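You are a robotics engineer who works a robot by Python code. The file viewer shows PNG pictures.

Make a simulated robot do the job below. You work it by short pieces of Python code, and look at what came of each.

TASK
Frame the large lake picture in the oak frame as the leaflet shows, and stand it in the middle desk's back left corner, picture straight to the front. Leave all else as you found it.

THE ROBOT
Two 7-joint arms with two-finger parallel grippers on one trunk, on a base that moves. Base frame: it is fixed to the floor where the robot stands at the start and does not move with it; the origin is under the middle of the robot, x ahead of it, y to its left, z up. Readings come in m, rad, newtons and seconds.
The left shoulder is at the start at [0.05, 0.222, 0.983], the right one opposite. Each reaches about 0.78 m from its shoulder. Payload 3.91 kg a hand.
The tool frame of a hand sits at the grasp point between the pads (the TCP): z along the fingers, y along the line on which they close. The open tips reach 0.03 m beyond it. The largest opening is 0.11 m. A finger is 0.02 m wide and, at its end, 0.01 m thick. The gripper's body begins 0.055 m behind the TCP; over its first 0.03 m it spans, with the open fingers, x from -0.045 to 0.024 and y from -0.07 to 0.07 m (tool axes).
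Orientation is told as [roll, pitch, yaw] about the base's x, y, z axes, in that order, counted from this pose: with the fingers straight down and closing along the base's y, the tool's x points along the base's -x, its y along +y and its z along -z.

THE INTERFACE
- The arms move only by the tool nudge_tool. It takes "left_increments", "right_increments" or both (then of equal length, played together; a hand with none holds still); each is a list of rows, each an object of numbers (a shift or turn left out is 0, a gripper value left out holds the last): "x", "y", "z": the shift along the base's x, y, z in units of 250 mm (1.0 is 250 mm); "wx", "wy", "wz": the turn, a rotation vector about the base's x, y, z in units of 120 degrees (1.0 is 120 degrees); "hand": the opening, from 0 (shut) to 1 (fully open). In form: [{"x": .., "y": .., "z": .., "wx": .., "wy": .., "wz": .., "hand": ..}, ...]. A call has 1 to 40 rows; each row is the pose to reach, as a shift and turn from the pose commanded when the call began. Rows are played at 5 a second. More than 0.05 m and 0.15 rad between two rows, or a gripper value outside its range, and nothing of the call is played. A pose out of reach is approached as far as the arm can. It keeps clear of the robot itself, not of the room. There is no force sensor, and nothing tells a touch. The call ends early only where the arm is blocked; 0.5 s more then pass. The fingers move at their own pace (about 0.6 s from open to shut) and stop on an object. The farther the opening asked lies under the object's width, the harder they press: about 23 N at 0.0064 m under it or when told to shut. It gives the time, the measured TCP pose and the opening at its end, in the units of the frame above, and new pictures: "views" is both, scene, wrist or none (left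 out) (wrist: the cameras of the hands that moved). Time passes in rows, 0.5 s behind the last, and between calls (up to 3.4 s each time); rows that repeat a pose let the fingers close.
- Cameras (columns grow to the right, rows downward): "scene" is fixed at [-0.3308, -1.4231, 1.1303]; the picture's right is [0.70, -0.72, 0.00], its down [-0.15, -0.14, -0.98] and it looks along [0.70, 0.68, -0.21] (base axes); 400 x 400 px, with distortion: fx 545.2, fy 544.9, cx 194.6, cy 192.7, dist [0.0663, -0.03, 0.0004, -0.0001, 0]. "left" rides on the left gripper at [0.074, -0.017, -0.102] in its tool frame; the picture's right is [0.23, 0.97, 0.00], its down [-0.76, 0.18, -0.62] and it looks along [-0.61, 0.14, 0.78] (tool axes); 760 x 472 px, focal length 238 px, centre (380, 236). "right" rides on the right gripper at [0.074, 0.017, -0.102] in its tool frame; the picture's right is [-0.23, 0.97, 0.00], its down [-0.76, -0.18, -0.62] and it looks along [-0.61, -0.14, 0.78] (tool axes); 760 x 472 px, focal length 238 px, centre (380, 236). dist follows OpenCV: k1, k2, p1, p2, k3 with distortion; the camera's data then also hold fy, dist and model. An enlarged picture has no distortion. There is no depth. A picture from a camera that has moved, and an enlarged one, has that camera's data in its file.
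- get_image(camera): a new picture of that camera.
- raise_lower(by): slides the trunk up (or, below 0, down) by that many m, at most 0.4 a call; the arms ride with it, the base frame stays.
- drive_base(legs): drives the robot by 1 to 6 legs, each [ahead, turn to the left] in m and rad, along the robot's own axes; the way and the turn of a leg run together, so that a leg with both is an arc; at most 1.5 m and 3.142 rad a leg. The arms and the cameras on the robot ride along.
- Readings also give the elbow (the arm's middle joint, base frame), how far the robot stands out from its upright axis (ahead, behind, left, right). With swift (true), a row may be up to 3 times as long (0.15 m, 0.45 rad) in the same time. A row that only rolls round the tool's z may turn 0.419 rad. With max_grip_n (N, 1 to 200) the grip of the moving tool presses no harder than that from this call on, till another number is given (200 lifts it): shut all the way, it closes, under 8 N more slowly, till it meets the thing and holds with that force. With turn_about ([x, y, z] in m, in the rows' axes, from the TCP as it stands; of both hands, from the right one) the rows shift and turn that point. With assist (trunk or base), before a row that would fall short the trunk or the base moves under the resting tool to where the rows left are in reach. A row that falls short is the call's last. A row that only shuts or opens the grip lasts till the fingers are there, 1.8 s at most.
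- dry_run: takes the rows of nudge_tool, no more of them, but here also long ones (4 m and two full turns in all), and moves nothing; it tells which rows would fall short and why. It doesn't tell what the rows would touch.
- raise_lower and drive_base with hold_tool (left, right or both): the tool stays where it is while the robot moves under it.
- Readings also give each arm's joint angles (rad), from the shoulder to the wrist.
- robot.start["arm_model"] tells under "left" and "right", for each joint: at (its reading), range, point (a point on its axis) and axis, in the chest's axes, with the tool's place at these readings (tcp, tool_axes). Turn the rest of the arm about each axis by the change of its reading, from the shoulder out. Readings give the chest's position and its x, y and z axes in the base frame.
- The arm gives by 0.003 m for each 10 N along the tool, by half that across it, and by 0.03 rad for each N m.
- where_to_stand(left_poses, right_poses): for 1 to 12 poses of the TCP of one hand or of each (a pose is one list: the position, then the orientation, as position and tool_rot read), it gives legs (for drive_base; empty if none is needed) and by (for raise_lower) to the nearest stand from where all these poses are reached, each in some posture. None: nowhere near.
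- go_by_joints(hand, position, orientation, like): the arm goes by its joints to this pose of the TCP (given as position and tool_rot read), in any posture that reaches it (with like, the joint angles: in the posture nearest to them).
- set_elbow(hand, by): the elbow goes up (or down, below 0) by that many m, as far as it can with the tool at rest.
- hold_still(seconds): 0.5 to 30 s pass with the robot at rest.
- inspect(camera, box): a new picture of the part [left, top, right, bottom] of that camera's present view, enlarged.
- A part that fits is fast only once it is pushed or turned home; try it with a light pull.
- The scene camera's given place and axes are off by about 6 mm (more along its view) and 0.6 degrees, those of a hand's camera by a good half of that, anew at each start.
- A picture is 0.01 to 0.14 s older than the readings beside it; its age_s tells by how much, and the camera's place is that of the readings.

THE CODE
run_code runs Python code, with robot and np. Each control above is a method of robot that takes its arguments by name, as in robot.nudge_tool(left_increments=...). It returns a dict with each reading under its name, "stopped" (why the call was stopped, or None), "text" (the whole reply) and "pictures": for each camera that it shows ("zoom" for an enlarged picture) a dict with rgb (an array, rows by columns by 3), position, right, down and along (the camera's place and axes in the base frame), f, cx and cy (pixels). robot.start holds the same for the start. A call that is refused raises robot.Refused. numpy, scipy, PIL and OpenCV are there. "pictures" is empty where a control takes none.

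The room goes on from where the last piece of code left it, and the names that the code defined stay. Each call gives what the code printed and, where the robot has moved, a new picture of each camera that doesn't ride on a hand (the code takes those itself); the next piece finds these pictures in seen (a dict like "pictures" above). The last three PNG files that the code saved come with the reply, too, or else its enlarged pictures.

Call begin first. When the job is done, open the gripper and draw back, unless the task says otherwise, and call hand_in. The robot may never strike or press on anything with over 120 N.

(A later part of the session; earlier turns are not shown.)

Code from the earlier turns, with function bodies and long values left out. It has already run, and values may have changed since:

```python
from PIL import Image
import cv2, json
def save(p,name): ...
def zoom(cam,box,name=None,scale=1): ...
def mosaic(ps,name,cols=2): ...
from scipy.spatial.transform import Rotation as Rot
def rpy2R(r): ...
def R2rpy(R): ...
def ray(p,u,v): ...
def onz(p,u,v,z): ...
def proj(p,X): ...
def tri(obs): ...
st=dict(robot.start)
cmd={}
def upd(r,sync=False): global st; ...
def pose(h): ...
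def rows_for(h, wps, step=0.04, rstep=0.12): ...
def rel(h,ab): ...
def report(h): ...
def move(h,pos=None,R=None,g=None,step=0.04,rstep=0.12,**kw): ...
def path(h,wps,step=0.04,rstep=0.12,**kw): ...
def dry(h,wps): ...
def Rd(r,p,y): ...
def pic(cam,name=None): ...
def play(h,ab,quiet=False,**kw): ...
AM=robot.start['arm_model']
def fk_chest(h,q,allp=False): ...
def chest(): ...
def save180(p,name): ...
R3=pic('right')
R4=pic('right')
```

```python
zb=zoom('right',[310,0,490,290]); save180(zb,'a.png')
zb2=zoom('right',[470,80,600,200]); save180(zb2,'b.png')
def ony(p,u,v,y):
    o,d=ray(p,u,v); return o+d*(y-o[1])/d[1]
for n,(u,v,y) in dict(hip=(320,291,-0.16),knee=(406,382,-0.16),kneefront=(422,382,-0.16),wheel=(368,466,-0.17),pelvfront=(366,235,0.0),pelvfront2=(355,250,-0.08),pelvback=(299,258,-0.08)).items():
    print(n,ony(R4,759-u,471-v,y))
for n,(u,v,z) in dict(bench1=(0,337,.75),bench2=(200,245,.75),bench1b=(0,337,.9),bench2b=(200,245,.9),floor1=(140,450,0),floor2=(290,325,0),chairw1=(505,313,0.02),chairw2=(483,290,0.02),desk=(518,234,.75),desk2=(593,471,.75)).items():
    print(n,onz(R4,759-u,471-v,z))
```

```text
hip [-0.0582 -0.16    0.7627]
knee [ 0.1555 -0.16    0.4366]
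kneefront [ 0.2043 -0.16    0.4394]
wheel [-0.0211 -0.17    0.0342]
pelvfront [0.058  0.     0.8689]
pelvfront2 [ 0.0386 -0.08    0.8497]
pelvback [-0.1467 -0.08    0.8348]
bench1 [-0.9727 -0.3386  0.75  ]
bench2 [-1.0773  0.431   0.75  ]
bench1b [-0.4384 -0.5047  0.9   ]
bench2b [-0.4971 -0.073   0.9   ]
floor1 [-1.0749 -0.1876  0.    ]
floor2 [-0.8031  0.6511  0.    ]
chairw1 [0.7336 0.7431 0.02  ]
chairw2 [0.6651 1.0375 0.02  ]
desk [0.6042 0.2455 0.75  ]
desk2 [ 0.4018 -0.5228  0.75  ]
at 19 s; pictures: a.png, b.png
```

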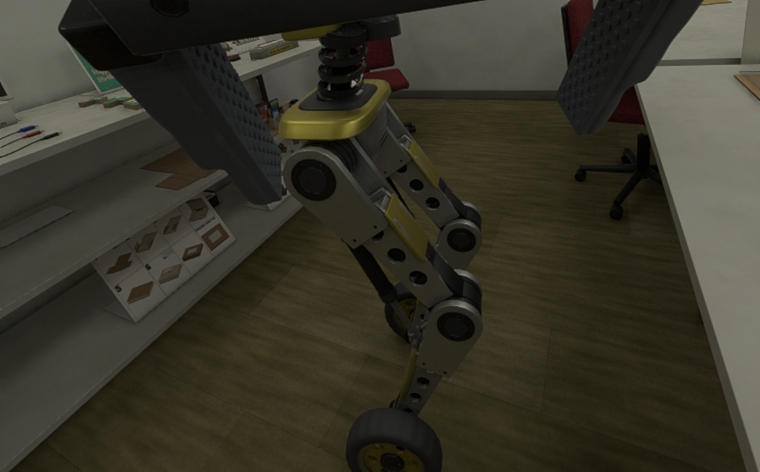

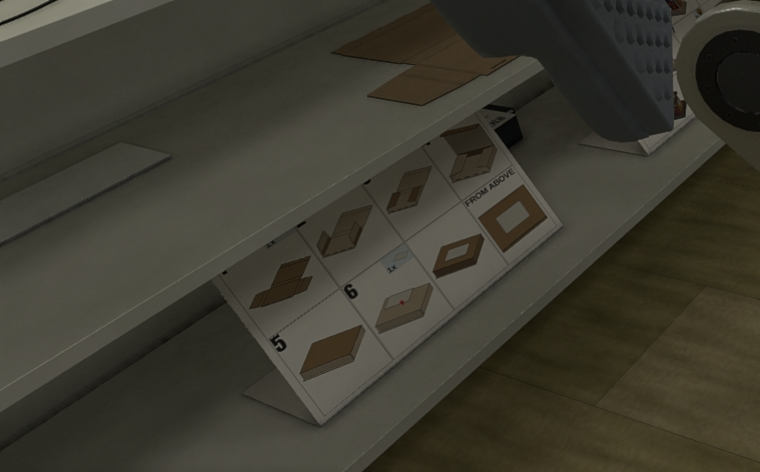

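```python
from scipy.optimize import least_squares
DO=np.array([0.289,-0.895,0.]); DA=np.radians(-14.8)
def RDm(): return Rot.from_euler('z',DA).as_matrix()
def D(u,v,z): return DO+RDm()@np.array([u,v,z],float)
def toD(X): return RDm().T@(np.array(X)-DO)
def RDd(r,p,y): return RDm()@Rd(r,p,y)
def pinchR(th,cam=1,yaw=0,roll=0):
    t=np.radians(th); z=np.array([np.cos(t),0,-np.sin(t)]); x=np.array([0,cam,0.]); y=np.cross(z,x)
    return RDm()@Rot.from_euler('z',yaw,degrees=True).as_matrix()@np.c_[x,y,z]@Rot.from_euler('z',roll,degrees=True).as_matrix()
def ik(h,P,R,c=None,Rc=None,q0=None,n=20,seed=0):
    if c is None: c,Rc=chest()
    Pc=Rc.T@(np.array(P)-c); RT=Rc.T@R
    rg=np.array(AM[h]['range']); lo=rg[:,0]+0.03; hi=rg[:,1]-0.03; rng=np.random.default_rng(seed); out=[]
    for k in range(n):
        qi=np.clip(q0,lo+1e-3,hi-1e-3) if (q0 is not None and k==0) else rng.uniform(lo,hi)
        def f(q):
            p,r=fk_chest(h,q); return np.r_[(p-Pc)*10,Rot.from_matrix(r@RT.T).as_rotvec()*2,(q-qi)*0.001]
        s=least_squares(f,qi,bounds=(lo,hi),max_nfev=60)
        if np.linalg.norm(s.fun[:6])<0.01:
            pts=fk_chest(h,s.x,True)[2]; out.append((s.x,c+Rc@pts[3],np.min(np.r_[s.x-rg[:,0],rg[:,1]-s.x])))
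    return out
calR=[]
def snap(h,lst):
    p=pic(h); p['tcp']=pose(h); lst.append(p); return p
move('right',[0.28,-0.62,1.05],Rd(0,0,110))
move('right',D(0.10,0.24,1.00),RDd(0,-8,10))
save(snap('right',calR),'a.png')
```

```text
right pos [ 0.2797 -0.6203  1.0494] rpy [  0.1  -0.1 109.9] open 0.1102 err mm [-0.3 -0.3 -0.6] deg [ 0.   0.1 -0.1] j [ 0.36  2.05 -0.58  1.42  2.04 -1.48 -2.32] elbow [0.0226, -0.4879, 1.2568]
STOPPED/SHORT None
t: 25.1
left_position: [0.6307, -0.0291, 1.1357]
left_tool_rot: [0.002, -0.408, -0.213]
left_opening: 0.1099
left_joint angles: [1.918, -0.332, -1.672, 0.166, -1.422, 1.468, -2.848]
left_elbow: [0.3097, 0.1085, 1.2258]
right_position: [0.4323, -0.6809, 1.0038]
right_tool_rot: [-0.013, -0.131, 0.067]
right_opening: 0.1102
right_joint angles: [-1.161, 2.204, 0.148, 0.309, 2.766, -1.443, -0.908]
right_elbow: [0.2196, -0.4614, 1.1835]
right hand out of reach, approached as far as the arm can: row 16 (row 16: joint 1, 5 at its end (1 is at the shoulder); short by 0.005 m and 0.035 rad)
right joints allow a turn about the tool's z of: [3.84, -2.094]
trunk travel left (down, up): [-0.375, 0.107]
robot x, y, heading: [0.0028, -0.0025, -0.006]
stands out: [0.665, 0.293, 0.293, 0.752]
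chest position: [-0.0006, -0.0001, 1.1315]
chest axes: [[1.0, 0.0, 0.0], [0.0, 1.0, -0.0001], [0.0, 0.0001, 1.0]]
right pos [ 0.4323 -0.6809  1.0038] rpy [-0.7 -7.5  3.8] open 0.1102 err mm [-14.7   7.6   3.8] deg [-0.7  0.5  8.5] j [-1.16  2.2   0.15  0.31  2.77 -1.44 -0.91] elbow [0.2196, -0.4614, 1.1835]
at 25 s; pictures: scene, a.png
```

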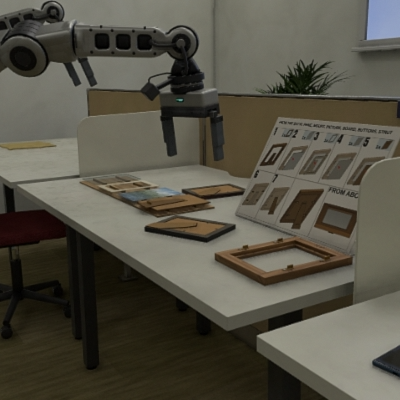

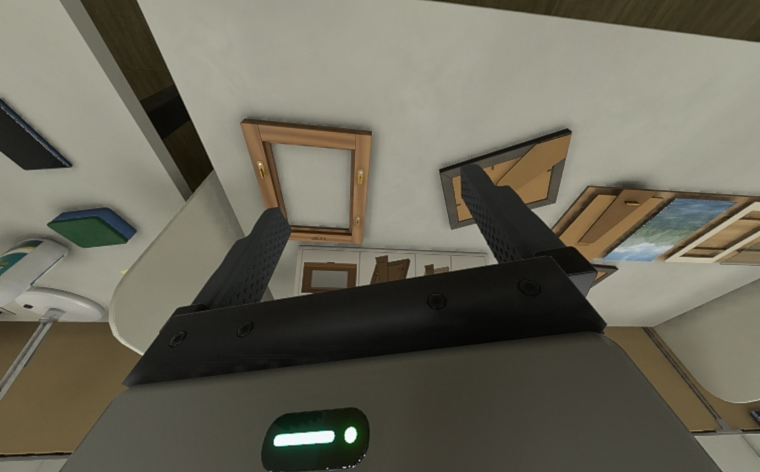

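```python
def stand(u,v,hd,z): return D(u,v,z), RDm()@Rot.from_euler('z',hd,degrees=True).as_matrix()
def showik(h,P,R,s=None,n=25):
    c,Rc=s if s else chest()
    sol=ik(h,P,R,c,Rc,n=n); sol.sort(key=lambda s:-s[2])
    for q,e,m in sol[:6]: print('  q',q.round(2),'elbow',toD(e).round(2),'margin %.2f'%m)
    if not sol: print('  none')
    return sol
for nm,(u,v) in dict(nl=(371,132),nr=(241,123),fl=(363,244)).items(): print(nm,toD(onz(calR[0],u,v,.765)))
s=stand(-0.36,0.45,0,1.08)
for nm,P,R in [('ins15',D(0.17,0.19,0.80),pinchR(15)),('ins55',D(0.17,0.19,0.80),pinchR(55)),('ins15r',D(0.17,0.19,0.80),pinchR(15,-1)),('down',D(0.2,0.19,0.80),RDd(0,0,0))]:
    print(nm); showik('right',P,R,s)
```

```text
nl [0.1325 0.241  0.765 ]
nr [0.1359 0.0681 0.765 ]
fl [0.3633 0.2402 0.765 ]
ins15
  q [ 0.05  0.55 -0.33  1.88 -0.28 -0.6   2.42] elbow [-0.28  0.08  0.82] margin 0.58
  q [ 0.96  1.02 -1.64  1.88 -0.51 -0.94 -2.79] elbow [-0.17 -0.02  0.98] margin 0.21
  q [ 0.42  0.93 -0.94  1.88  2.65  0.78 -0.02] elbow [-0.22 -0.    0.91] margin 0.21
  q [ 1.48  0.89 -2.31  1.88  2.69  1.1   0.7 ] elbow [-0.11  0.01  1.05] margin 0.18
  q [ 0.05 -0.25  0.33  1.88 -2.75  0.66 -2.23] elbow [-0.28  0.3   0.79] margin 0.12
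  q [ 0.03 -0.18  0.27  1.88 -2.79  0.63 -2.11] elbow [-0.28  0.28  0.79] margin 0.08
ins55
  q [ 0.49  0.65 -0.48  1.81  0.5  -1.38  2.11] elbow [-0.18  0.06  0.87] margin 0.63
  q [ 1.4   0.97 -1.76  1.81 -2.33  0.93 -0.43] elbow [-0.13 -0.01  1.04] margin 0.53
  q [ 1.07  0.97 -1.34  1.81 -2.39  1.07 -0.58] elbow [-0.15 -0.01  1.  ] margin 0.47
  q [ 0.96  0.95 -1.2   1.81 -2.41  1.11 -0.64] elbow [-0.15 -0.    0.98] margin 0.45
  q [ 0.82  0.91 -1.    1.81 -2.45  1.18 -0.72] elbow [-0.16  0.    0.95] margin 0.41
  q [ 0.61  0.78 -0.69  1.81 -2.55  1.29 -0.89] elbow [-0.17  0.03  0.91] margin 0.32
ins15r
  q [ 0.64  1.   -1.23  1.88 -0.51 -0.85  0.15] elbow [-0.2  -0.01  0.94] margin 0.63
  q [-0.02  0.21 -0.04  1.88  0.03 -0.55 -1.38] elbow [-0.29  0.17  0.79] margin 0.62
  q [-0.01  0.05  0.09  1.88  0.18 -0.57 -1.7 ] elbow [-0.29  0.21  0.78] margin 0.45
  q [ 1.49  0.88 -2.33  1.88 -0.45 -1.1   0.71] elbow [-0.11  0.01  1.05] margin 0.24
  q [ 1.17  1.   -1.89  1.88  2.65  1.   -2.67] elbow [-0.15 -0.01  1.  ] margin 0.22
  q [ 0.06 -0.26  0.34  1.88  0.4  -0.67 -2.25] elbow [-0.27  0.3   0.79] margin 0.14
down
  q [ 1.26  0.6  -1.32  1.11  1.31 -1.53  0.48] elbow [-0.06  0.08  1.01] margin 0.48
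  q [ 1.42  0.62 -1.61  1.11 -1.63  1.4  -2.64] elbow [-0.06  0.07  1.04] margin 0.36
  q [ 1.23  0.6  -1.25  1.11 -1.87  1.55 -2.67] elbow [-0.07  0.08  1.  ] margin 0.33
  q [ 1.12  0.55 -1.01  1.11 -2.05  1.66 -2.71] elbow [-0.07  0.09  0.97] margin 0.29
  q [ 1.05  0.5  -0.85  1.11  0.96 -1.73  0.39] elbow [-0.07  0.1   0.96] margin 0.28
  q [ 1.    0.47 -0.74  1.11  0.87 -1.77  0.35] elbow [-0.07  0.11  0.95] margin 0.24
at 25 s; pictures: none, as the robot has not moved
```

```python
def gbj(h,P,R,like=None):
    kw={} if like is None else dict(like=[float(x) for x in like])
    r=upd(robot.go_by_joints(hand=h,position=[float(x) for x in P],orientation=[float(x) for x in R2rpy(R)],**kw))
    if not r['text'].startswith('t:') or r['stopped']: print(r['text'])
    cmd[h]=(np.array(P,float),R); report(h); cmd[h]=pose(h)
move('right',[0.36,-0.58,1.10],Rd(0,-20,0))
gbj('right',[0.42,-0.28,1.08],Rd(0,-40,0),[0.8,0.9,-0.9,2.0,0.6,-1.2,0.4])
move('left',[0.52,0.10,1.15],Rd(0,-35,-5))
gbj('left',[0.42,0.28,1.08],Rd(0,-40,0),[0.8,0.9,-0.9,2.0,-0.6,-1.2,-0.4])
print(st['text'])
```

```text
right pos [ 0.3606 -0.5818  1.1003] rpy [ -0.4 -19.9   0.1] open 0.1102 err mm [ 0.6 -1.8  0.3] deg [-0.4  0.1 -0.1] j [ 0.18  2.26 -0.51  1.49  2.42 -1.08 -0.43] elbow [0.0347, -0.4582, 1.3168]
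right pos [ 0.4198 -0.2799  1.0794] rpy [  0.1 -39.8  -0.1] open 0.1102 err mm [-0.2  0.1 -0.6] deg [ 0.   0.2 -0.1] j [ 1.32  1.28 -0.9   2.31  1.23 -1.55  0.95] elbow [0.1514, -0.5015, 1.1177]
left pos [0.523  0.0995 1.1506] rpy [  0.  -35.   -4.5] open 0.1099 err mm [ 3.  -0.5  0.6] deg [0.  0.  0.5] j [ 2.08  0.55 -1.66  1.69 -1.65  1.4  -2.06] elbow [0.2819, 0.3587, 1.2604]
left pos [0.4191 0.2785 1.0807] rpy [  0.2 -40.    0. ] open 0.1099 err mm [-0.9 -1.5  0.7] deg [0.2 0.  0.1] j [ 1.42  1.3  -1.    2.32  1.24 -1.53  0.96] elbow [0.1474, 0.5056, 1.1236]
t: 35.9
left_position: [0.4191, 0.2785, 1.0807]
left_tool_rot: [0.004, -0.698, 0.0]
left_opening: 0.1099
left_joint angles: [1.419, 1.295, -0.997, 2.316, 1.244, -1.531, 0.963]
left_elbow: [0.1474, 0.5056, 1.1236]
right_position: [0.4197, -0.2799, 1.0793]
right_tool_rot: [-0.004, -0.698, 0.004]
right_opening: 0.1102
right_joint angles: [1.346, 1.283, -0.915, 2.314, 1.234, -1.55, 0.949]
right_elbow: [0.1524, -0.5004, 1.1178]
trunk travel left (down, up): [-0.375, 0.107]
robot x, y, heading: [0.0028, -0.0025, -0.006]
stands out: [0.447, 0.293, 0.571, 0.571]
chest position: [-0.0013, -0.0006, 1.1287]
chest axes: [[1.0, 0.0, 0.0], [0.0, 1.0, 0.0], [0.0, 0.0, 1.0]]
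at 36 s; pictures: scene
```

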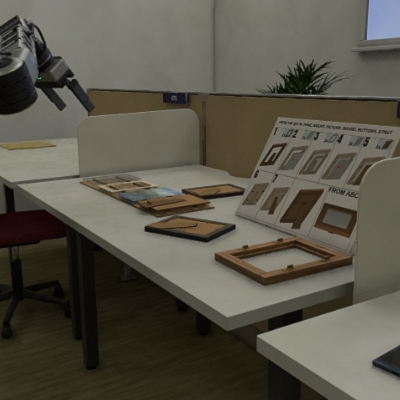

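```python
def wrap(a): return (a+np.pi)%(2*np.pi)-np.pi
def base():
    c,Rc=chest(); d=toD(c); return d[0],d[1],wrap(np.arctan2(Rc[1,0],Rc[0,0])-DA)
def drive(legs,**kw):
    r=upd(robot.drive_base(legs=[[float(a),float(b)] for a,b in legs],**kw),True)
    if r['stopped'] or not r['text'].startswith('t:'): print(r['text'])
    u,v,h=base(); print('base u,v,hd',round(u,3),round(v,3),round(np.degrees(h),1),'odo',st['robot x, y, heading'],'chest',st['chest position'],'t',st['t'])
    return r
def goto(u,v,hd=0,back=False):
    u0,v0,h0=base(); a=np.arctan2(v-v0,u-u0); d=np.hypot(u-u0,v-v0)
    if back: a=wrap(a+np.pi); d=-d
    return drive([[0,wrap(a-h0)],[d,0],[0,wrap(np.radians(hd)-a)]])
r=goto(-0.34,0.45)
print(r['text'])
```

```text
base u,v,hd -0.34 0.444 -0.7 odo [0.0764, -0.3791, -0.272] chest [0.0738, -0.3794, 1.129] t 44.5
t: 44.5
left_position: [0.5533, -0.2233, 1.0801]
left_tool_rot: [0.002, -0.699, -0.274]
left_opening: 0.1099
left_joint angles: [1.415, 1.299, -0.993, 2.316, 1.246, -1.524, 0.96]
left_elbow: [0.3489, 0.0677, 1.1267]
right_position: [0.4044, -0.7627, 1.0803]
right_tool_rot: [-0.006, -0.699, -0.267]
right_opening: 0.1102
right_joint angles: [1.344, 1.283, -0.913, 2.314, 1.234, -1.552, 0.949]
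right_elbow: [0.0847, -0.904, 1.1176]
trunk travel left (down, up): [-0.371, 0.112]
robot x, y, heading: [0.0764, -0.3791, -0.272]
stands out: [0.447, 0.293, 0.571, 0.571]
chest position: [0.0738, -0.3794, 1.129]
chest axes: [[0.9637, -0.267, 0.0], [0.267, 0.9637, 0.0001], [-0.0001, -0.0001, 1.0]]
at 45 s; pictures: scene
```

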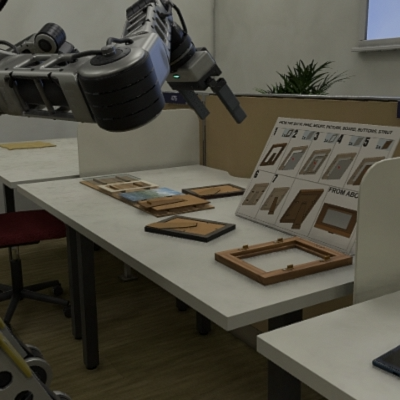

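```python
upd(robot.raise_lower(by=-0.04),True)
def hires(h,k=2,rows=None):
    # stitched k-times picture
    W,H=760,472; tiles=[]; p0=None
    big=np.zeros((H*k,W*k,3),np.uint8)
    for j in range(k if rows is None else rows):
        for i in range(k):
            p=zoom(h,[W*i/k,H*j/k,W*(i+1)/k,H*(j+1)/k])
            big[H*j:H*(j+1),W*i:W*(i+1)]=p['rgb']
            if p0 is None: p0=dict(p)
            else:
                if abs(p['cx']+W*i-p0['cx'])>0.2 or abs(p['cy']+H*j-p0['cy'])>0.2 or np.abs(p['along']-p0['along']).max()>1e-3: print('tile mismatch',p['cx'],p['cy'],p0['cx'],p0['cy'],p['along'],p0['along'])
    p0['rgb']=big; p0['tcp']=pose(h); p0['h']=h; return p0
move('right',D(0.18,0.17,0.98),RDd(0,-15,0))
p=hires('right'); print({k:v for k,v in p.items() if k!='rgb'}); save(p,'a.png')
calR=[p]
```

```text
right pos [ 0.5058 -0.7757  0.9783] rpy [  0.4 -14.8 -14.8] open 0.1102 err mm [-0.7  0.9 -1.7] deg [0.4 0.1 0.1] j [ 1.38  0.84 -1.06  1.63  1.29 -1.74  0.67] elbow [0.2103, -0.8655, 1.0576]
{'position': array([ 0.4158, -0.7346,  1.0574]), 'right': array([0.4596, 0.8858, 0.0639]), 'down': array([ 0.5108, -0.3225,  0.7968]), 'along': array([ 0.7265, -0.3336, -0.6008]), 'f': 475.8, 'cx': 760.0, 'cy': 472.0, 'age_s': 0.096, 'tcp': (array([ 0.5058, -0.7757,  0.9783]), array([[-0.9344,  0.2544,  0.2494],
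       [ 0.2476,  0.9671, -0.0588],
       [-0.2561,  0.0068, -0.9666]])), 'h': 'right'}
at 47 s; pictures: scene, a.png
```

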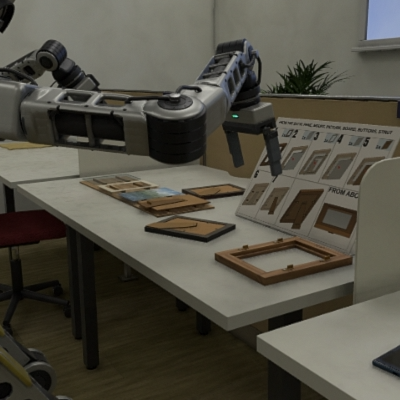

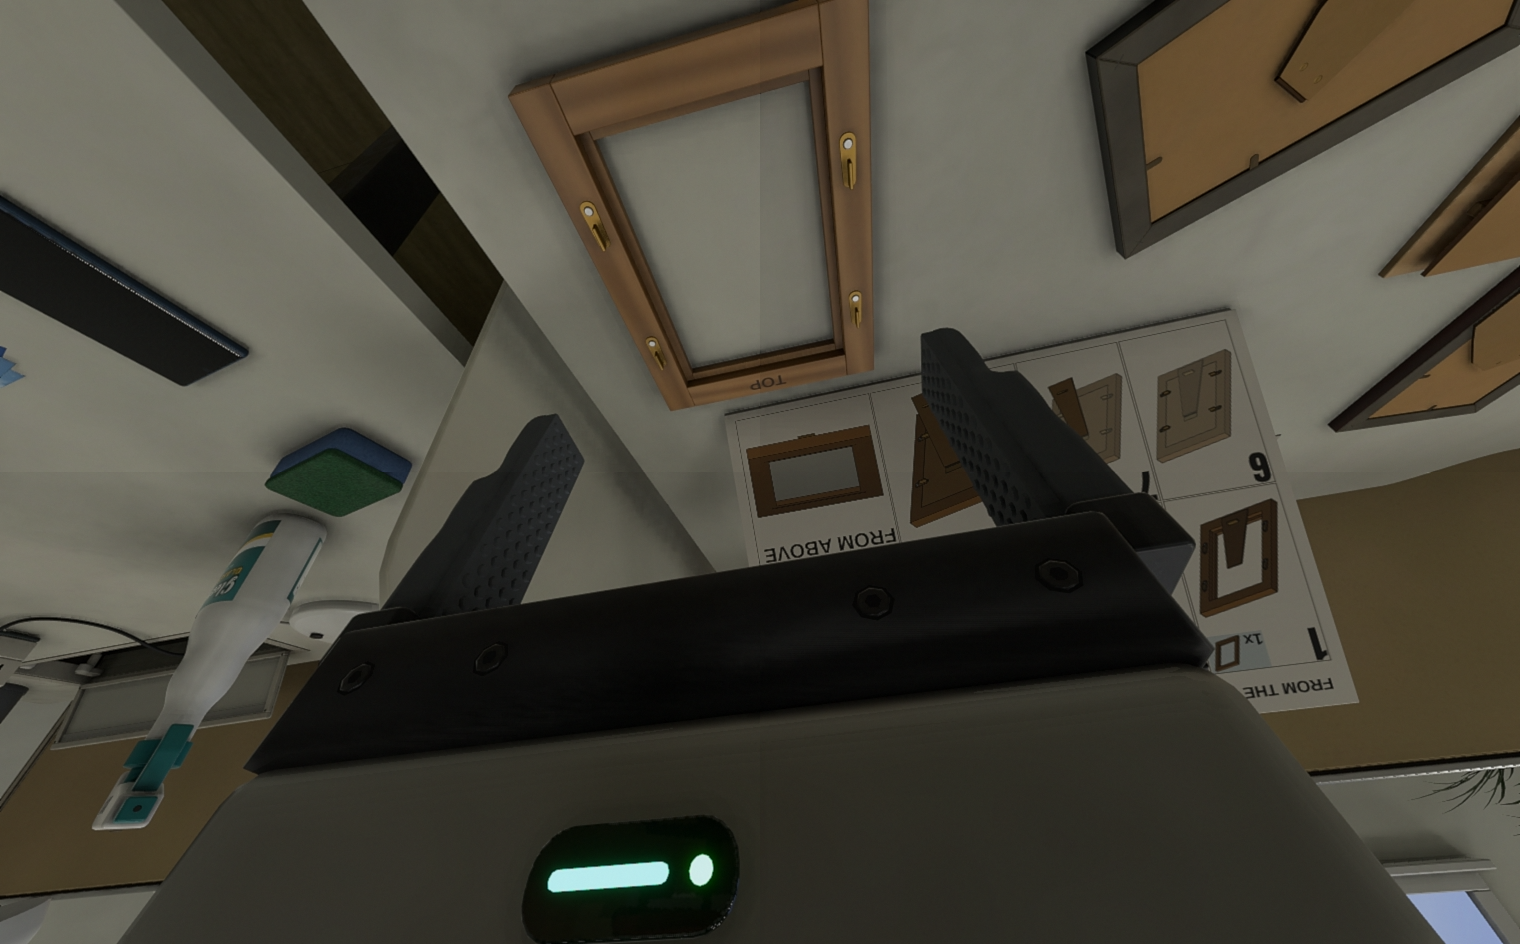

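```python
for P,R in [(D(0.14,0.17,0.91),RDd(0,-8,0)),(D(0.17,0.20,0.90),RDd(0,-8,-40)),(D(0.21,0.19,0.92),RDd(0,-8,-75)),(D(0.16,0.14,0.97),RDd(0,-8,0)),(D(0.17,0.12,0.92),RDd(0,-8,45)),(D(0.19,0.14,0.90),RDd(-20,-5,80))]:
    if not move('right',P,R): break
    calR.append(hires('right'))
def small(p,s=0.35): return dict(rgb=cv2.resize(p['rgb'],None,fx=s,fy=s,interpolation=cv2.INTER_AREA))
mosaic([small(p) for p in calR[1:]],'a.png')
```

```text
right pos [ 0.4676 -0.7652  0.9073] rpy [ -0.2  -8.2 -14.7] open 0.1102 err mm [-0.2  1.2 -2.7] deg [-0.2 -0.1  0.1] j [ 1.26  0.92 -1.13  1.74  1.32 -1.69  0.74] elbow [0.184, -0.8744, 1.0347]
right pos [ 0.5046 -0.7441  0.8977] rpy [  0.1  -8.3 -54.7] open 0.1102 err mm [ 0.2  1.  -2.3] deg [-0.2 -0.2  0.1] j [ 1.26  0.72 -1.13  1.59  1.19 -1.79  1.44] elbow [0.2315, -0.8466, 1.0237]
right pos [ 0.5401 -0.7646  0.9181] rpy [ -0.2  -8.1 -89.6] open 0.1102 err mm [-0.5  0.3 -1.9] deg [-0.1  0.2  0.2] j [ 1.36  0.58 -1.14  1.27  1.17 -1.86  1.88] elbow [0.2703, -0.8175, 1.0427]
right pos [ 0.4787 -0.7996  0.9695] rpy [  0.2  -8.3 -14.5] open 0.1102 err mm [-0.8  0.9 -0.5] deg [ 0.1 -0.3  0.3] j [ 1.41  0.91 -1.1   1.6   1.39 -1.8   0.61] elbow [0.1904, -0.8768, 1.066]
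right pos [ 0.4837 -0.8214  0.9193] rpy [ 0.5 -8.  30.1] open 0.1102 err mm [-0.3  1.  -0.7] deg [ 0.5  0.2 -0. ] j [ 1.31  0.94 -1.12  1.48  1.44 -1.66 -0.3 ] elbow [0.182, -0.8793, 1.0464]
right pos [ 0.5064 -0.8073  0.8998] rpy [-20.2  -5.   65.3] open 0.1102 err mm [-2.1  0.9 -0.2] deg [-0.1 -0.2  0. ] j [ 1.25  0.97 -1.17  1.68  1.21 -1.41 -0.74] elbow [0.1694, -0.882, 1.0408]
at 57 s; pictures: scene, a.png
```

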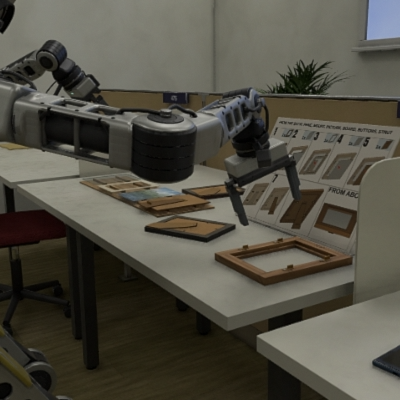

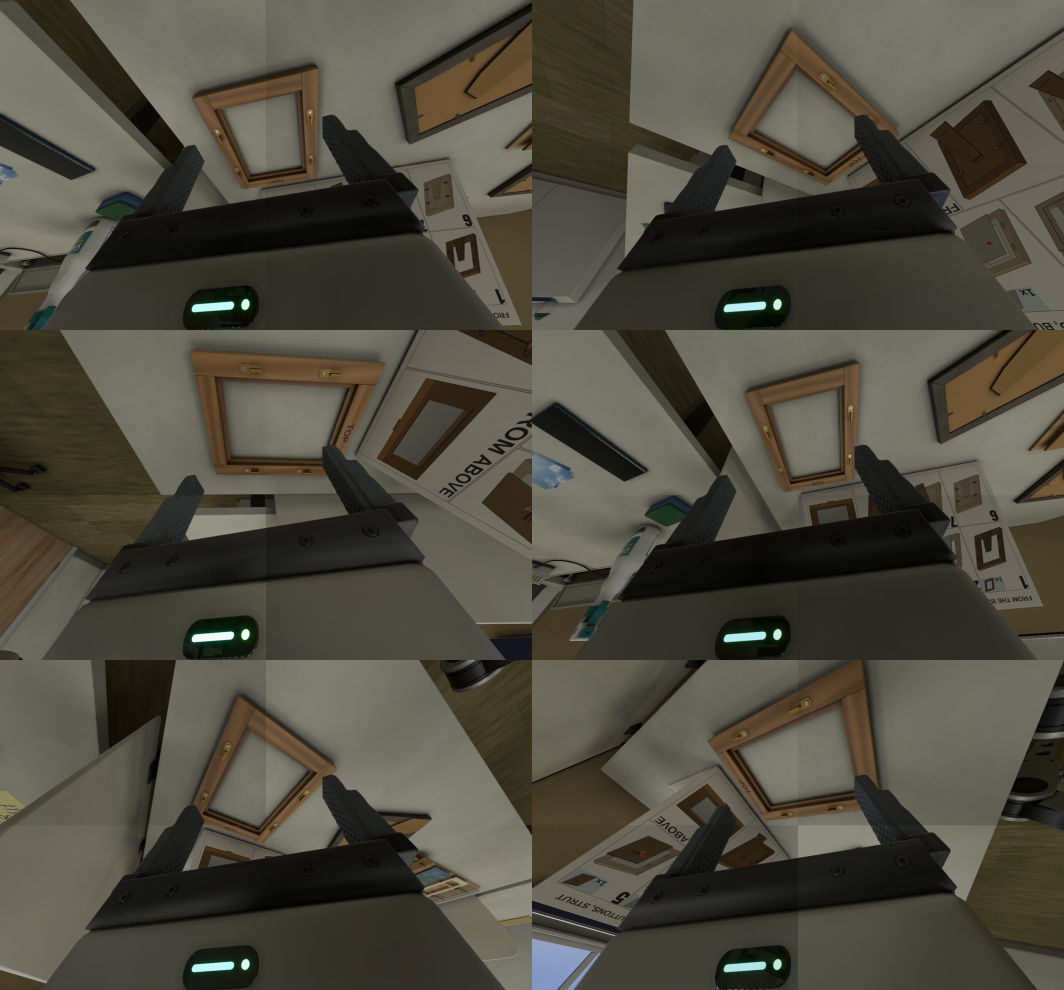

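```python
riv=[onz(calR[0],u,v,0.768) for u,v in [(848,144),(855,299),(588,212),(652,344)]]
print([toD(x) for x in riv])
def crops(views,pts,name,w=30,s=3,marks=None):
    rows=[]
    for j,p in enumerate(views):
        row=[]
        for i,X in enumerate(pts):
            u,v=np.round(proj(p,X)).astype(int)
            pad=cv2.copyMakeBorder(np.asarray(p['rgb']).astype(np.uint8),w,w,w,w,cv2.BORDER_CONSTANT)
            if 0<=u<p['rgb'].shape[1] and 0<=v<p['rgb'].shape[0]: c=pad[v:v+2*w,u:u+2*w]
            else: c=np.zeros((2*w,2*w,3),np.uint8)
            c=cv2.resize(c,None,fx=s,fy=s,interpolation=cv2.INTER_CUBIC)
            if marks and (j,i) in marks:
                m=marks[(j,i)]; cv2.drawMarker(c,(int((m[0]-u+w)*s),int((m[1]-v+w)*s)),(255,0,0),cv2.MARKER_CROSS,8,1)
            cv2.rectangle(c,(0,0),(2*w*s-1,2*w*s-1),(255,255,255),1)
            row.append(c)
        rows.append(np.vstack(row))
    Image.fromarray(np.hstack(rows)).save(name)
crops(calR,riv,'a.png')
```

```text
[array([0.1911, 0.2302, 0.768 ]), array([0.2866, 0.2282, 0.768 ]), array([0.1892, 0.0809, 0.768 ]), array([0.285 , 0.0796, 0.768 ])]
at 57 s; pictures: a.png
```

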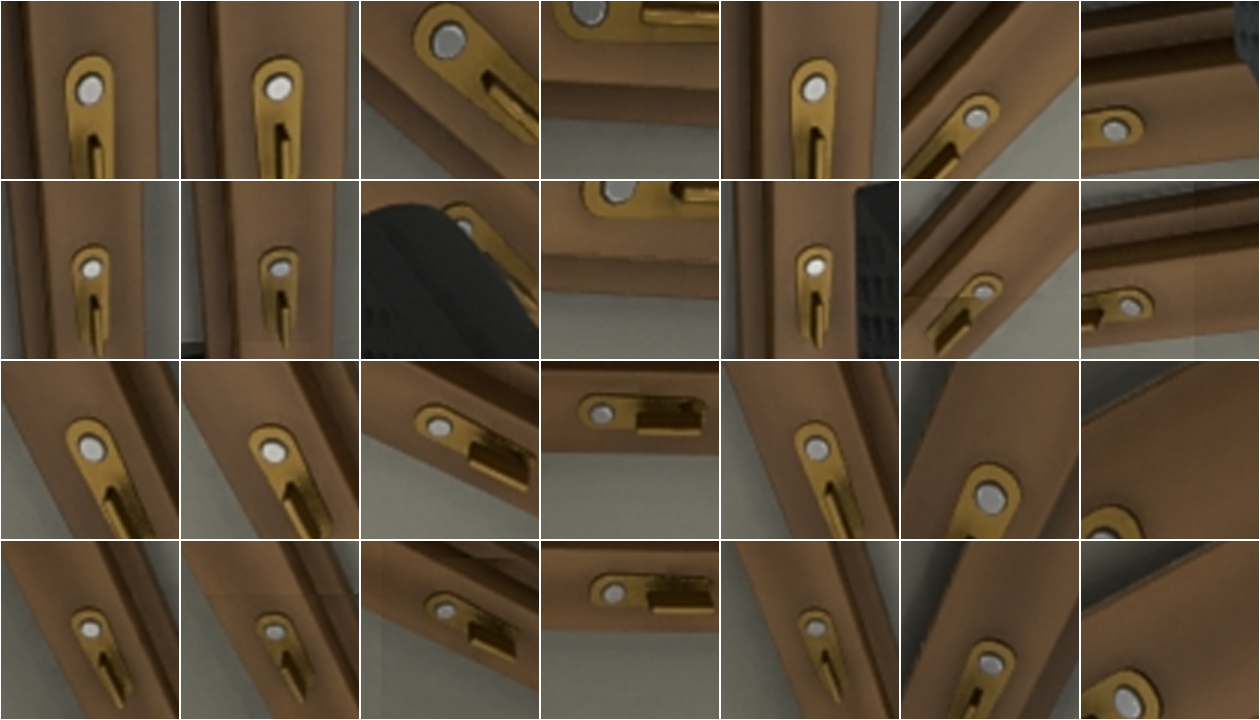

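```python
def find_rivets(p):
    im=np.asarray(p['rgb']).astype(float); r,g,b=im[...,0],im[...,1],im[...,2]
    gray=((b>0.85*r)&(b>60)).astype(np.uint8)
    n,lab,stats,cen=cv2.connectedComponentsWithStats(gray)
    brass=(b<0.5*r)&(g>0.68*r)&(r>50)
    out=[]
    for i in range(1,n):
        a=stats[i,4]
        if 6<a<1500:
            rad=np.sqrt(a/np.pi); cx,cy=cen[i]; ang=np.linspace(0,2*np.pi,24,endpoint=False)
            ok=0
            for t in ang:
                hit=False
                for k in (1.5,1.9,2.3):
                    x=int(round(cx+k*rad*np.cos(t))); y=int(round(cy+k*rad*np.sin(t)))
                    if 0<=x<im.shape[1] and 0<=y<im.shape[0] and brass[y,x]: hit=True
                ok+=hit
            if ok>=15:
                m=cv2.dilate((lab==i).astype(np.uint8),np.ones((3,3),np.uint8))>0
                w=np.clip(b-np.percentile(b[m],5),0,None)*m; yy,xx=np.nonzero(m)
                ww=np.minimum(w[yy,xx],0.7*w.max())
                out.append(np.array([(xx*ww).sum()/ww.sum()+.5,(yy*ww).sum()/ww.sum()+.5]))
    return out
def match(views,pts,tol=50):
    M={}
    for j,p in enumerate(views):
        det=find_rivets(p)
        for i,X in enumerate(pts):
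            q=proj(p,X); d=[np.linalg.norm(q-x) for x in det]
            if d and min(d)<tol: M[(j,i)]=det[int(np.argmin(d))]
    return M
MR=match(calR,riv); MR.pop((2,1),None); print(len(MR),sorted(MR))
CAL={'right':np.zeros(6),'left':np.zeros(6),'scene':np.zeros(6)}
def corr(p,c):
    q=dict(p); Rc=np.c_[p['right'],p['down'],p['along']]
    U,_,Vt=np.linalg.svd(Rc); Rc=U@Vt
    Rn=Rc@Rot.from_rotvec(c[3:]).as_matrix()
    q['position']=np.array(p['position'])+Rc@c[:3]; q['right'],q['down'],q['along']=Rn.T
    return q
def fitcal(views,M,pts0):
    n=len(pts0)
    def f(x):
        c=x[:6]; X=x[6:].reshape(n,3); vs=[corr(p,c) for p in views]
        return np.r_[np.concatenate([proj(vs[j],X[i])-m for (j,i),m in M.items()])/1.5,c[:3]/0.005,c[3:]/0.007]
    s=least_squares(f,np.r_[np.zeros(6),np.ravel(pts0)],x_scale=0.01)
    return s.x[:6],s.x[6:].reshape(n,3),s.fun[:-6].reshape(-1,2)*1.5
c,X,res=fitcal(calR,MR,riv)
print(c*1000); print(np.array([toD(x) for x in X])); 
for k,r_ in zip(MR,res): print(k,r_.round(1),end='; ')
```

```text
27 [(0, 0), (0, 1), (0, 2), (0, 3), (1, 0), (1, 1), (1, 2), (1, 3), (2, 0), (2, 2), (2, 3), (3, 0), (3, 1), (3, 2), (3, 3), (4, 0), (4, 1), (4, 2), (4, 3), (5, 0), (5, 1), (5, 2), (5, 3), (6, 0), (6, 1), (6, 2), (6, 3)]
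[ 5.9138  2.1779 -1.9955 -4.3882  8.2598  5.159 ]
[[0.1938 0.2393 0.7731]
 [0.2896 0.2381 0.7736]
 [0.1916 0.0912 0.7744]
 [0.287  0.09   0.7743]]
(0, 0) [ 1.5 -0. ]; (0, 1) [1.5 0.5]; (0, 2) [1.3 0.3]; (0, 3) [1.3 0.2]; (1, 0) [-0.5  0.6]; (1, 1) [-0.2  0.5]; (1, 2) [1.1 0.4]; (1, 3) [0.8 0.2]; (2, 0) [1.2 0.9]; (2, 2) [1.1 0.6]; (2, 3) [1.  0.6]; (3, 0) [-1.6 -0.2]; (3, 1) [-1.1 -0.4]; (3, 2) [-1.5  0.3]; (3, 3) [-1.2  0.1]; (4, 0) [-0.  -0.3]; (4, 1) [0.  0.7]; (4, 2) [-1.  -0.4]; (4, 3) [-0.7  0.4]; (5, 0) [-1.2 -0.7]; (5, 1) [-0.9 -0.2]; (5, 2) [-0.5 -0.2]; (5, 3) [-0.4 -0.2]; (6, 0) [ 0.2 -0.7]; (6, 1) [-0.2 -0.6]; (6, 2) [ 0.3 -0.5]; (6, 3) [ 0.4 -0.6];
at 57 s; pictures: none, as the robot has not moved
```

```python
CAL['right']=c; riv=list(X)
for P,R in [(D(0.12,0.20,0.90),pinchR(45,-1)),(D(0.10,0.20,0.86),pinchR(25,-1)),(D(0.12,0.26,0.88),pinchR(30,-1,0))]:
    if not move('right',P,R): break
    calR.append(hires('right'))
mosaic([small(p,0.5) for p in calR[7:]],'a.png')
```

```text
right pos [ 0.4544 -0.7328  0.8974] rpy [-44.8   0.2  74.9] open 0.1102 err mm [-1.7 -0.5 -2.6] deg [-0.1  0.2 -0.3] j [ 1.07  1.14 -1.23  2.27  0.63 -1.26 -0.39] elbow [0.1129, -0.8923, 1.0261]
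right pos [ 0.4362 -0.7269  0.8594] rpy [-65.   -0.2  75.5] open 0.1102 err mm [-0.6  0.3 -0.6] deg [ 0.2 -0.1  0.3] j [ 0.8   1.2  -1.38  2.34 -0.17 -1.12  0.  ] elbow [0.0814, -0.8959, 1.0012]
right pos [ 0.4708 -0.6728  0.88  ] rpy [-59.9   0.1  74.8] open 0.1102 err mm [-0.6  1.5  0. ] deg [-0.1  0.1 -0.4] j [ 0.92  0.94 -1.33  2.31  0.08 -1.36 -0.16] elbow [0.1498, -0.8684, 0.9732]
at 61 s; pictures: scene, a.png
```

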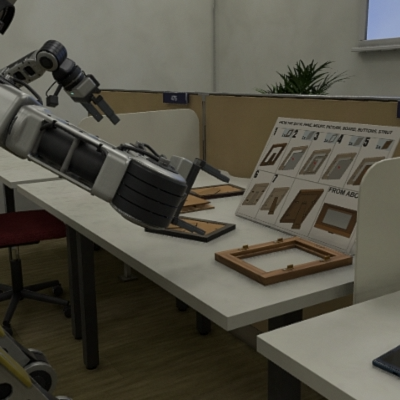

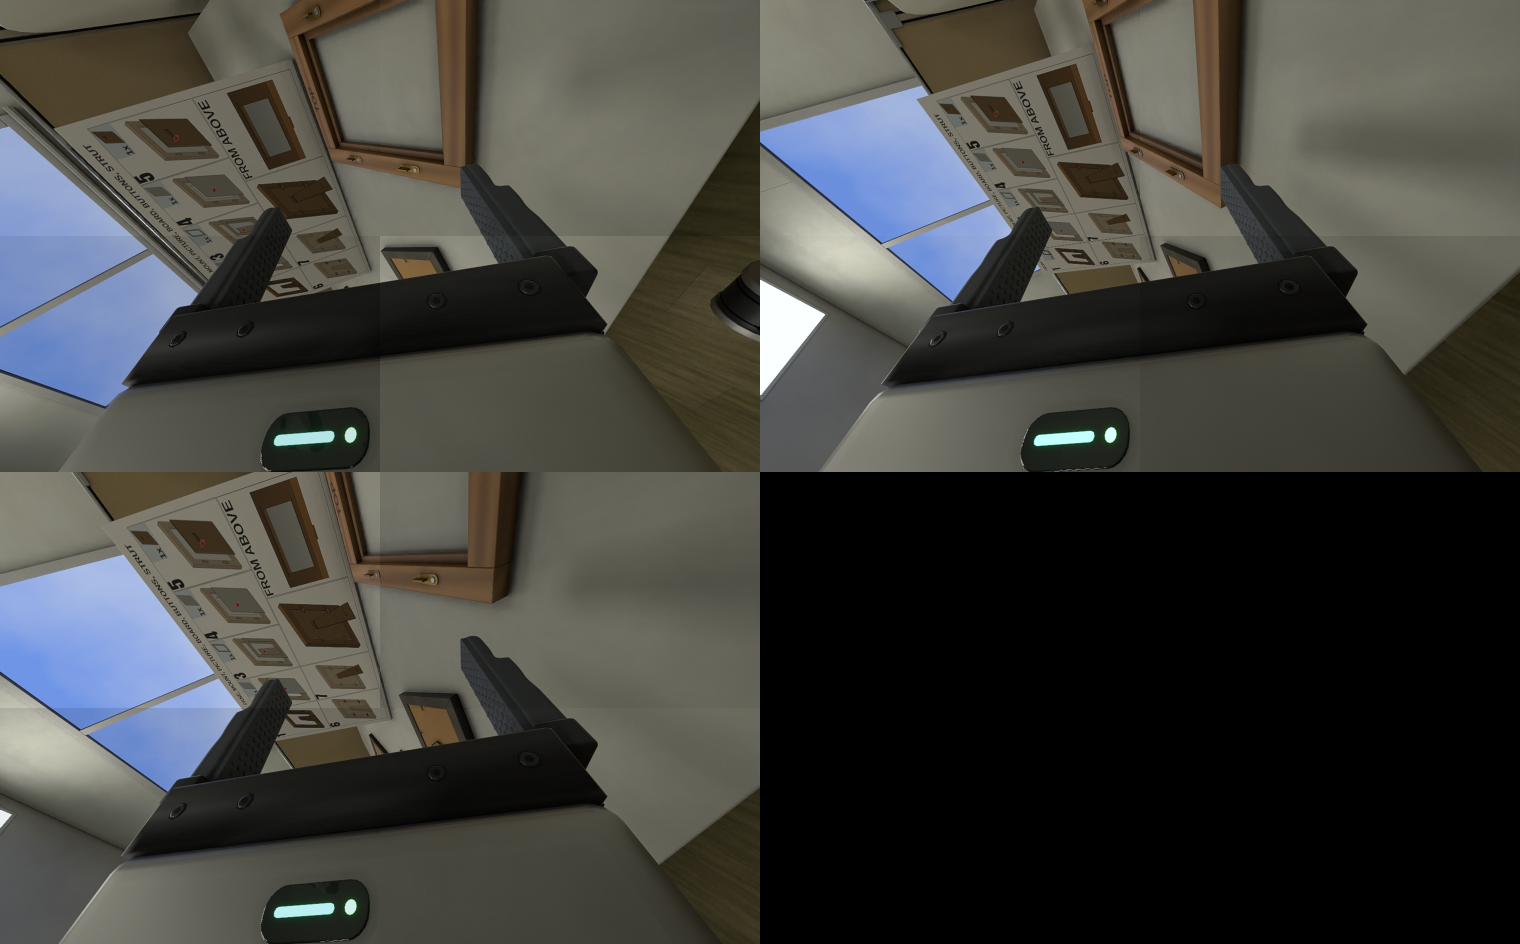

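```python
MR=match([corr(p,CAL['right']) for p in calR],riv,8); MR.pop((2,1),None)
c,X,res=fitcal(calR,MR,riv); CAL['right']=c; riv=list(X)
print(c*1000); print(np.array([toD(x) for x in X])); 
for k,r_ in zip(MR,res): print(k,r_.round(1),end='; ')
print()
move('right',D(0.05,0.10,0.98),pinchR(40,-1))
move('right',D(0.02,0.02,1.05),pinchR(40,-1))
for P,R in [(D(0.12,0.25,0.95),RDd(0,-15,-40)),(D(0.20,0.25,0.92),RDd(0,-15,-90)),(D(0.2,0.25,0.9),RDd(0,-30,-90)),(D(0.13,0.2,0.92),RDd(20,-15,0))]:
    showik('left',P,R,n=10); print()
```

```text
[ 7.3631 -0.9402 -0.1019 -6.3226  3.7568  3.3849]
[[0.1943 0.2396 0.7687]
 [0.2902 0.2382 0.7696]
 [0.1918 0.091  0.7704]
 [0.2879 0.0893 0.7696]]
(0, 0) [ 1.5 -0.6]; (0, 1) [1.7 0.3]; (0, 2) [1.1 0.2]; (0, 3) [ 1.1 -0.2]; (1, 0) [-0.8  0.7]; (1, 1) [-0.3  0.8]; (1, 2) [1.  0.6]; (1, 3) [ 0.5 -0.3]; (2, 0) [1.1 0.8]; (2, 2) [1.3 0.5]; (2, 3) [1.1 0.3]; (3, 0) [-1.3 -0.6]; (3, 1) [-0.8 -0.2]; (3, 2) [-1.2  0.2]; (3, 3) [-0.5  0.1]; (4, 0) [ 0.  -0.1]; (4, 1) [0.2 1.1]; (4, 2) [-1. -0.]; (4, 3) [-1.   0.4]; (5, 0) [-2.  -0.6]; (5, 1) [-1.4 -0.2]; (5, 2) [-1.5  0.3]; (5, 3) [-1.5 -0.9]; (6, 0) [ 1.5 -0.9]; (6, 1) [ 1.1 -0.9]; (6, 2) [ 1.7 -0.4]; (6, 3) [ 1.5 -1.9]; (7, 0) [-1.1 -0. ]; (7, 3) [-1.7  1.9]; 
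right pos [ 0.3617 -0.8106  0.9797] rpy [-50.2  -0.1  75.5] open 0.1102 err mm [-1.2  0.5 -0.3] deg [ 0.  -0.3  0.3] j [ 1.09  1.77 -1.07  2.48  0.96 -0.91 -0.59] elbow [-0.0508, -0.8856, 1.1161]
right pos [ 0.3113 -0.8792  1.0497] rpy [-50.2  -0.1  75.5] open 0.1102 err mm [-2.1  1.6 -0.3] deg [ 0.  -0.3  0.3] j [ 1.24  2.05 -1.01  2.32  1.54 -0.83 -1.14] elbow [-0.1164, -0.842, 1.1397]
  q [ 1.77 -0.3  -1.7   1.   -1.46  1.3  -2.52] elbow [-0.01  0.55  1.14] margin 0.10
  q [ 1.59 -0.31 -1.43  1.   -1.78  1.48 -2.53] elbow [-0.01  0.55  1.1 ] margin 0.10
  q [ 1.49 -0.33 -1.29  1.    1.19 -1.57  0.59] elbow [-0.01  0.55  1.08] margin 0.08
  q [ 1.37 -0.37 -1.1   1.    0.96 -1.68  0.53] elbow [-0.02  0.54  1.05] margin 0.03
  q [ 1.99 -0.37 -2.05  1.    2.13 -1.08  0.54] elbow [-0.04  0.54  1.19] margin 0.03

  none

  q [ 1.51 -0.37 -1.57  0.4   1.92 -1.17 -0.87] elbow [-0.02  0.54  1.08] margin 0.03
  q [ 1.52 -0.37 -1.58  0.4  -1.21  1.17  2.27] elbow [-0.02  0.54  1.08] margin 0.03
  q [ 1.51 -0.37 -1.57  0.4  -1.22  1.17  2.27] elbow [-0.02  0.54  1.08] margin 0.03
  q [ 1.51 -0.37 -1.57  0.4   1.92 -1.17 -0.87] elbow [-0.02  0.54  1.08] margin 0.03

  none
at 63 s; pictures: scene
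```

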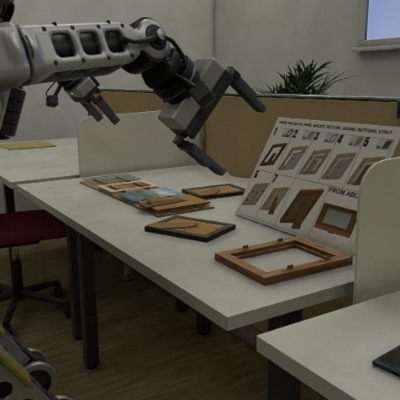

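```python
vs=[corr(p,CAL['right']) for p in calR]
crops(vs[7:],riv,'a.png',w=25,s=5)
print([[proj(p,X).round(0) for X in riv] for p in vs[7:]])
```

```text
[[array([829., 340.]), array([716., 320.]), array([772., -50.]), array([630.,  25.])], [array([839., 352.]), array([758., 306.]), array([777., -80.]), array([685.,  -5.])], [array([863., 219.]), array([751., 208.]), array([ 800., -493.]), array([ 659., -228.])]]
at 63 s; pictures: a.png
```

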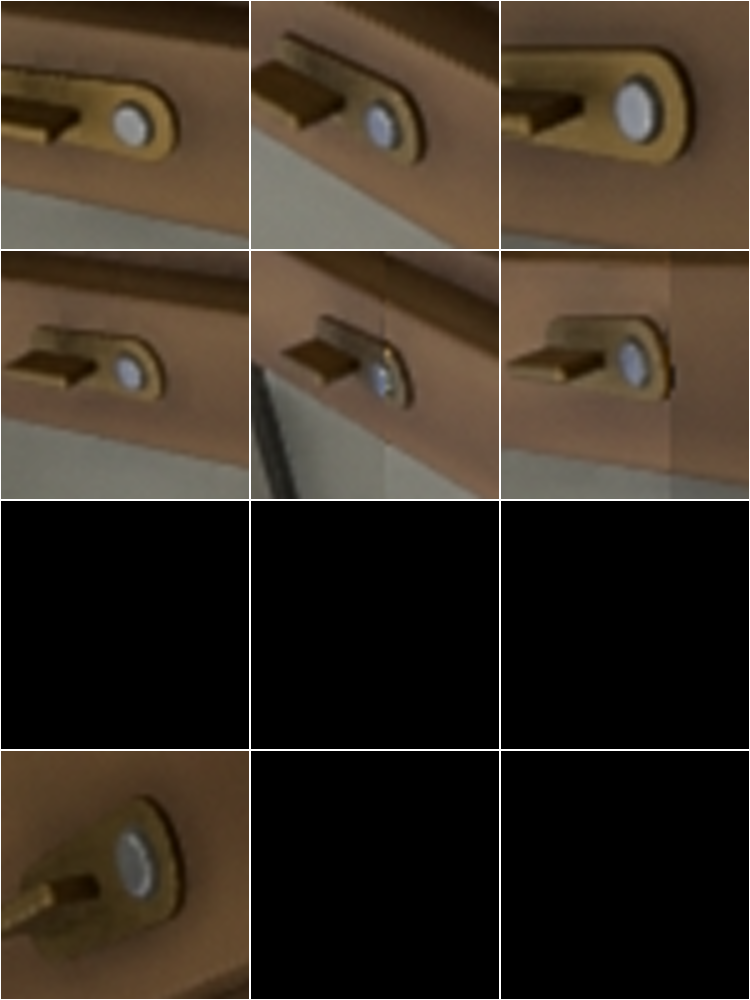

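```python
def addm(M,vs,pts,j,i,x,y,w,s):
    u,v=np.round(proj(vs[j],pts[i])); M[(j,i)]=np.array([u-w+x/s,v-w+y/s])
for j,i,x,y in [(7,0,130,126),(7,1,130,122),(7,3,134,113),(8,0,130,128),(8,1,131,129),(9,0,135,108),(9,1,132,113)]: addm(MR,vs,riv,j,i,x,y,25,5)
def fitcal(views,M,pts0,sp=0.0005,sr=0.002):
    n=len(pts0); m=len(views)
    def f(x):
        c=x[:6]; X=x[6:6+3*n].reshape(n,3); N=x[6+3*n:].reshape(m,6); vs=[corr(p,c+N[j]) for j,p in enumerate(views)]
        return np.r_[np.concatenate([proj(vs[j],X[i])-mm for (j,i),mm in M.items()])/0.4,c[:3]/0.005,c[3:]/0.007,(N/np.r_[[sp]*3,[sr]*3]).ravel()]
    s=least_squares(f,np.r_[np.zeros(6),np.ravel(pts0),np.zeros(6*m)],x_scale=0.01)
    C=np.linalg.inv(s.jac.T@s.jac); print('sd',np.sqrt(np.diag(C))[:9]*1000,'cost',2*s.cost,'dof',len(s.fun)-len(s.x))
    return s.x[:6],s.x[6:6+3*n].reshape(n,3),s.fun[:2*len(M)].reshape(-1,2)*0.4,s.x[6+3*n:].reshape(m,6)
c,X,res,N=fitcal(calR,MR,riv); CAL['right']=c; riv=list(X)
print(c*1000); print(np.array([toD(x) for x in X])); print(np.abs(res).max()); print((N*1000).round(1))
vsR=[corr(p,c+N[j]) for j,p in enumerate(calR)]
p=vsR[0]; P,R=p['tcp']
for y in(-.055,.055):
    print([proj(p,P+R@np.array([x,y,.03])).round(0) for x in(-.01,.01)])
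```

```text
sd [0.758  0.7282 1.2916 2.0484 3.0431 3.5479 0.553  0.3754 0.8287] cost 27.771261246556094 dof 56
[ 5.8602 -1.5834  2.4444 -4.7964  8.6     5.5084]
[[0.1941 0.239  0.7688]
 [0.2892 0.2378 0.769 ]
 [0.1921 0.0914 0.7693]
 [0.2871 0.0902 0.7693]]
0.35011682810909406
[[ 0.1 -0.1 -0.3  1.   0.9  0.1]
 [ 0.   0.1  0.8 -0.8  0.1  0.2]
 [ 0.3  0.2  0.2 -0.7  1.3  0.5]
 [-0.3 -0.1 -0.2  0.1 -1.2 -0.8]
 [-0.2  0.1 -0.6 -0.1 -1.   0.6]
 [-0.4 -0.1  0.2  0.2 -1.5 -0.4]
 [ 0.7 -0.1 -0.4  0.8  2.2  1.8]
 [-0.1 -0.1  0.3 -0.9 -0.  -1.7]
 [-0.1 -0.1 -0.   0.7 -0.3 -0.1]
 [-0.   0.1  0.2 -0.8  0.3  0.2]]
[array([586., 461.]), array([557., 411.])]
[array([917., 395.]), array([915., 334.])]
at 63 s; pictures: none, as the robot has not moved
```

```python
def projN(p,X):
    d=X-p['position']; z=d@p['along']; z=np.where(z>1e-3,z,np.nan)
    return p['cx']+p['f']*(d@p['right'])/z, p['cy']+p.get('fy',p['f'])*(d@p['down'])/z
def planewarp(p,O,ea,eb,ar,br,res=0.00025,grid=0.01,labels=True):
    # rows: a from high to low ; cols: b from high to low
    a=np.arange(ar[1],ar[0],-res)-res/2; b=np.arange(br[1],br[0],-res)-res/2
    X=O+a[:,None,None]*ea+b[None,:,None]*eb
    U,V=projN(p,X); U=np.nan_to_num(U,nan=-10)-.5; V=np.nan_to_num(V,nan=-10)-.5
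    im=cv2.remap(np.asarray(p['rgb']).astype(np.uint8),U.astype(np.float32),V.astype(np.float32),cv2.INTER_CUBIC)
    im=np.clip(255*(im/255.)**0.7,0,255).astype(np.uint8)
    if grid:
        for k in range(int(np.ceil(ar[0]/grid-1e-6)),int(ar[1]/grid+1e-6)+1):
            y=int(round((ar[1]-k*grid)/res)); cv2.line(im,(0,y),(8,y),(255,0,0),1)
            if labels and k%2==0: cv2.putText(im,'%d'%round(k*grid*1000),(9,y+4),0,0.35,(255,0,0),1)
        for k in range(int(np.ceil(br[0]/grid-1e-6)),int(br[1]/grid+1e-6)+1):
            x=int(round((br[1]-k*grid)/res)); cv2.line(im,(x,0),(x,8),(255,0,0),1)
            if labels and k%2==0: cv2.putText(im,'%d'%round(k*grid*1000),(x-10,20),0,0.35,(255,0,0),1)
    return dict(rgb=im)
def ortho(p,z,ur,vr,res=0.00025,**kw): return planewarp(p,D(0,0,z),RDm()[:,0],RDm()[:,1],ur,vr,res,**kw)
mosaic([ortho(vsR[j],0.7665,(0.12,0.38),(0.06,0.27),0.0004) for j in (0,3,6)],'a.png',3)
```

```text
at 63 s; pictures: a.png
```

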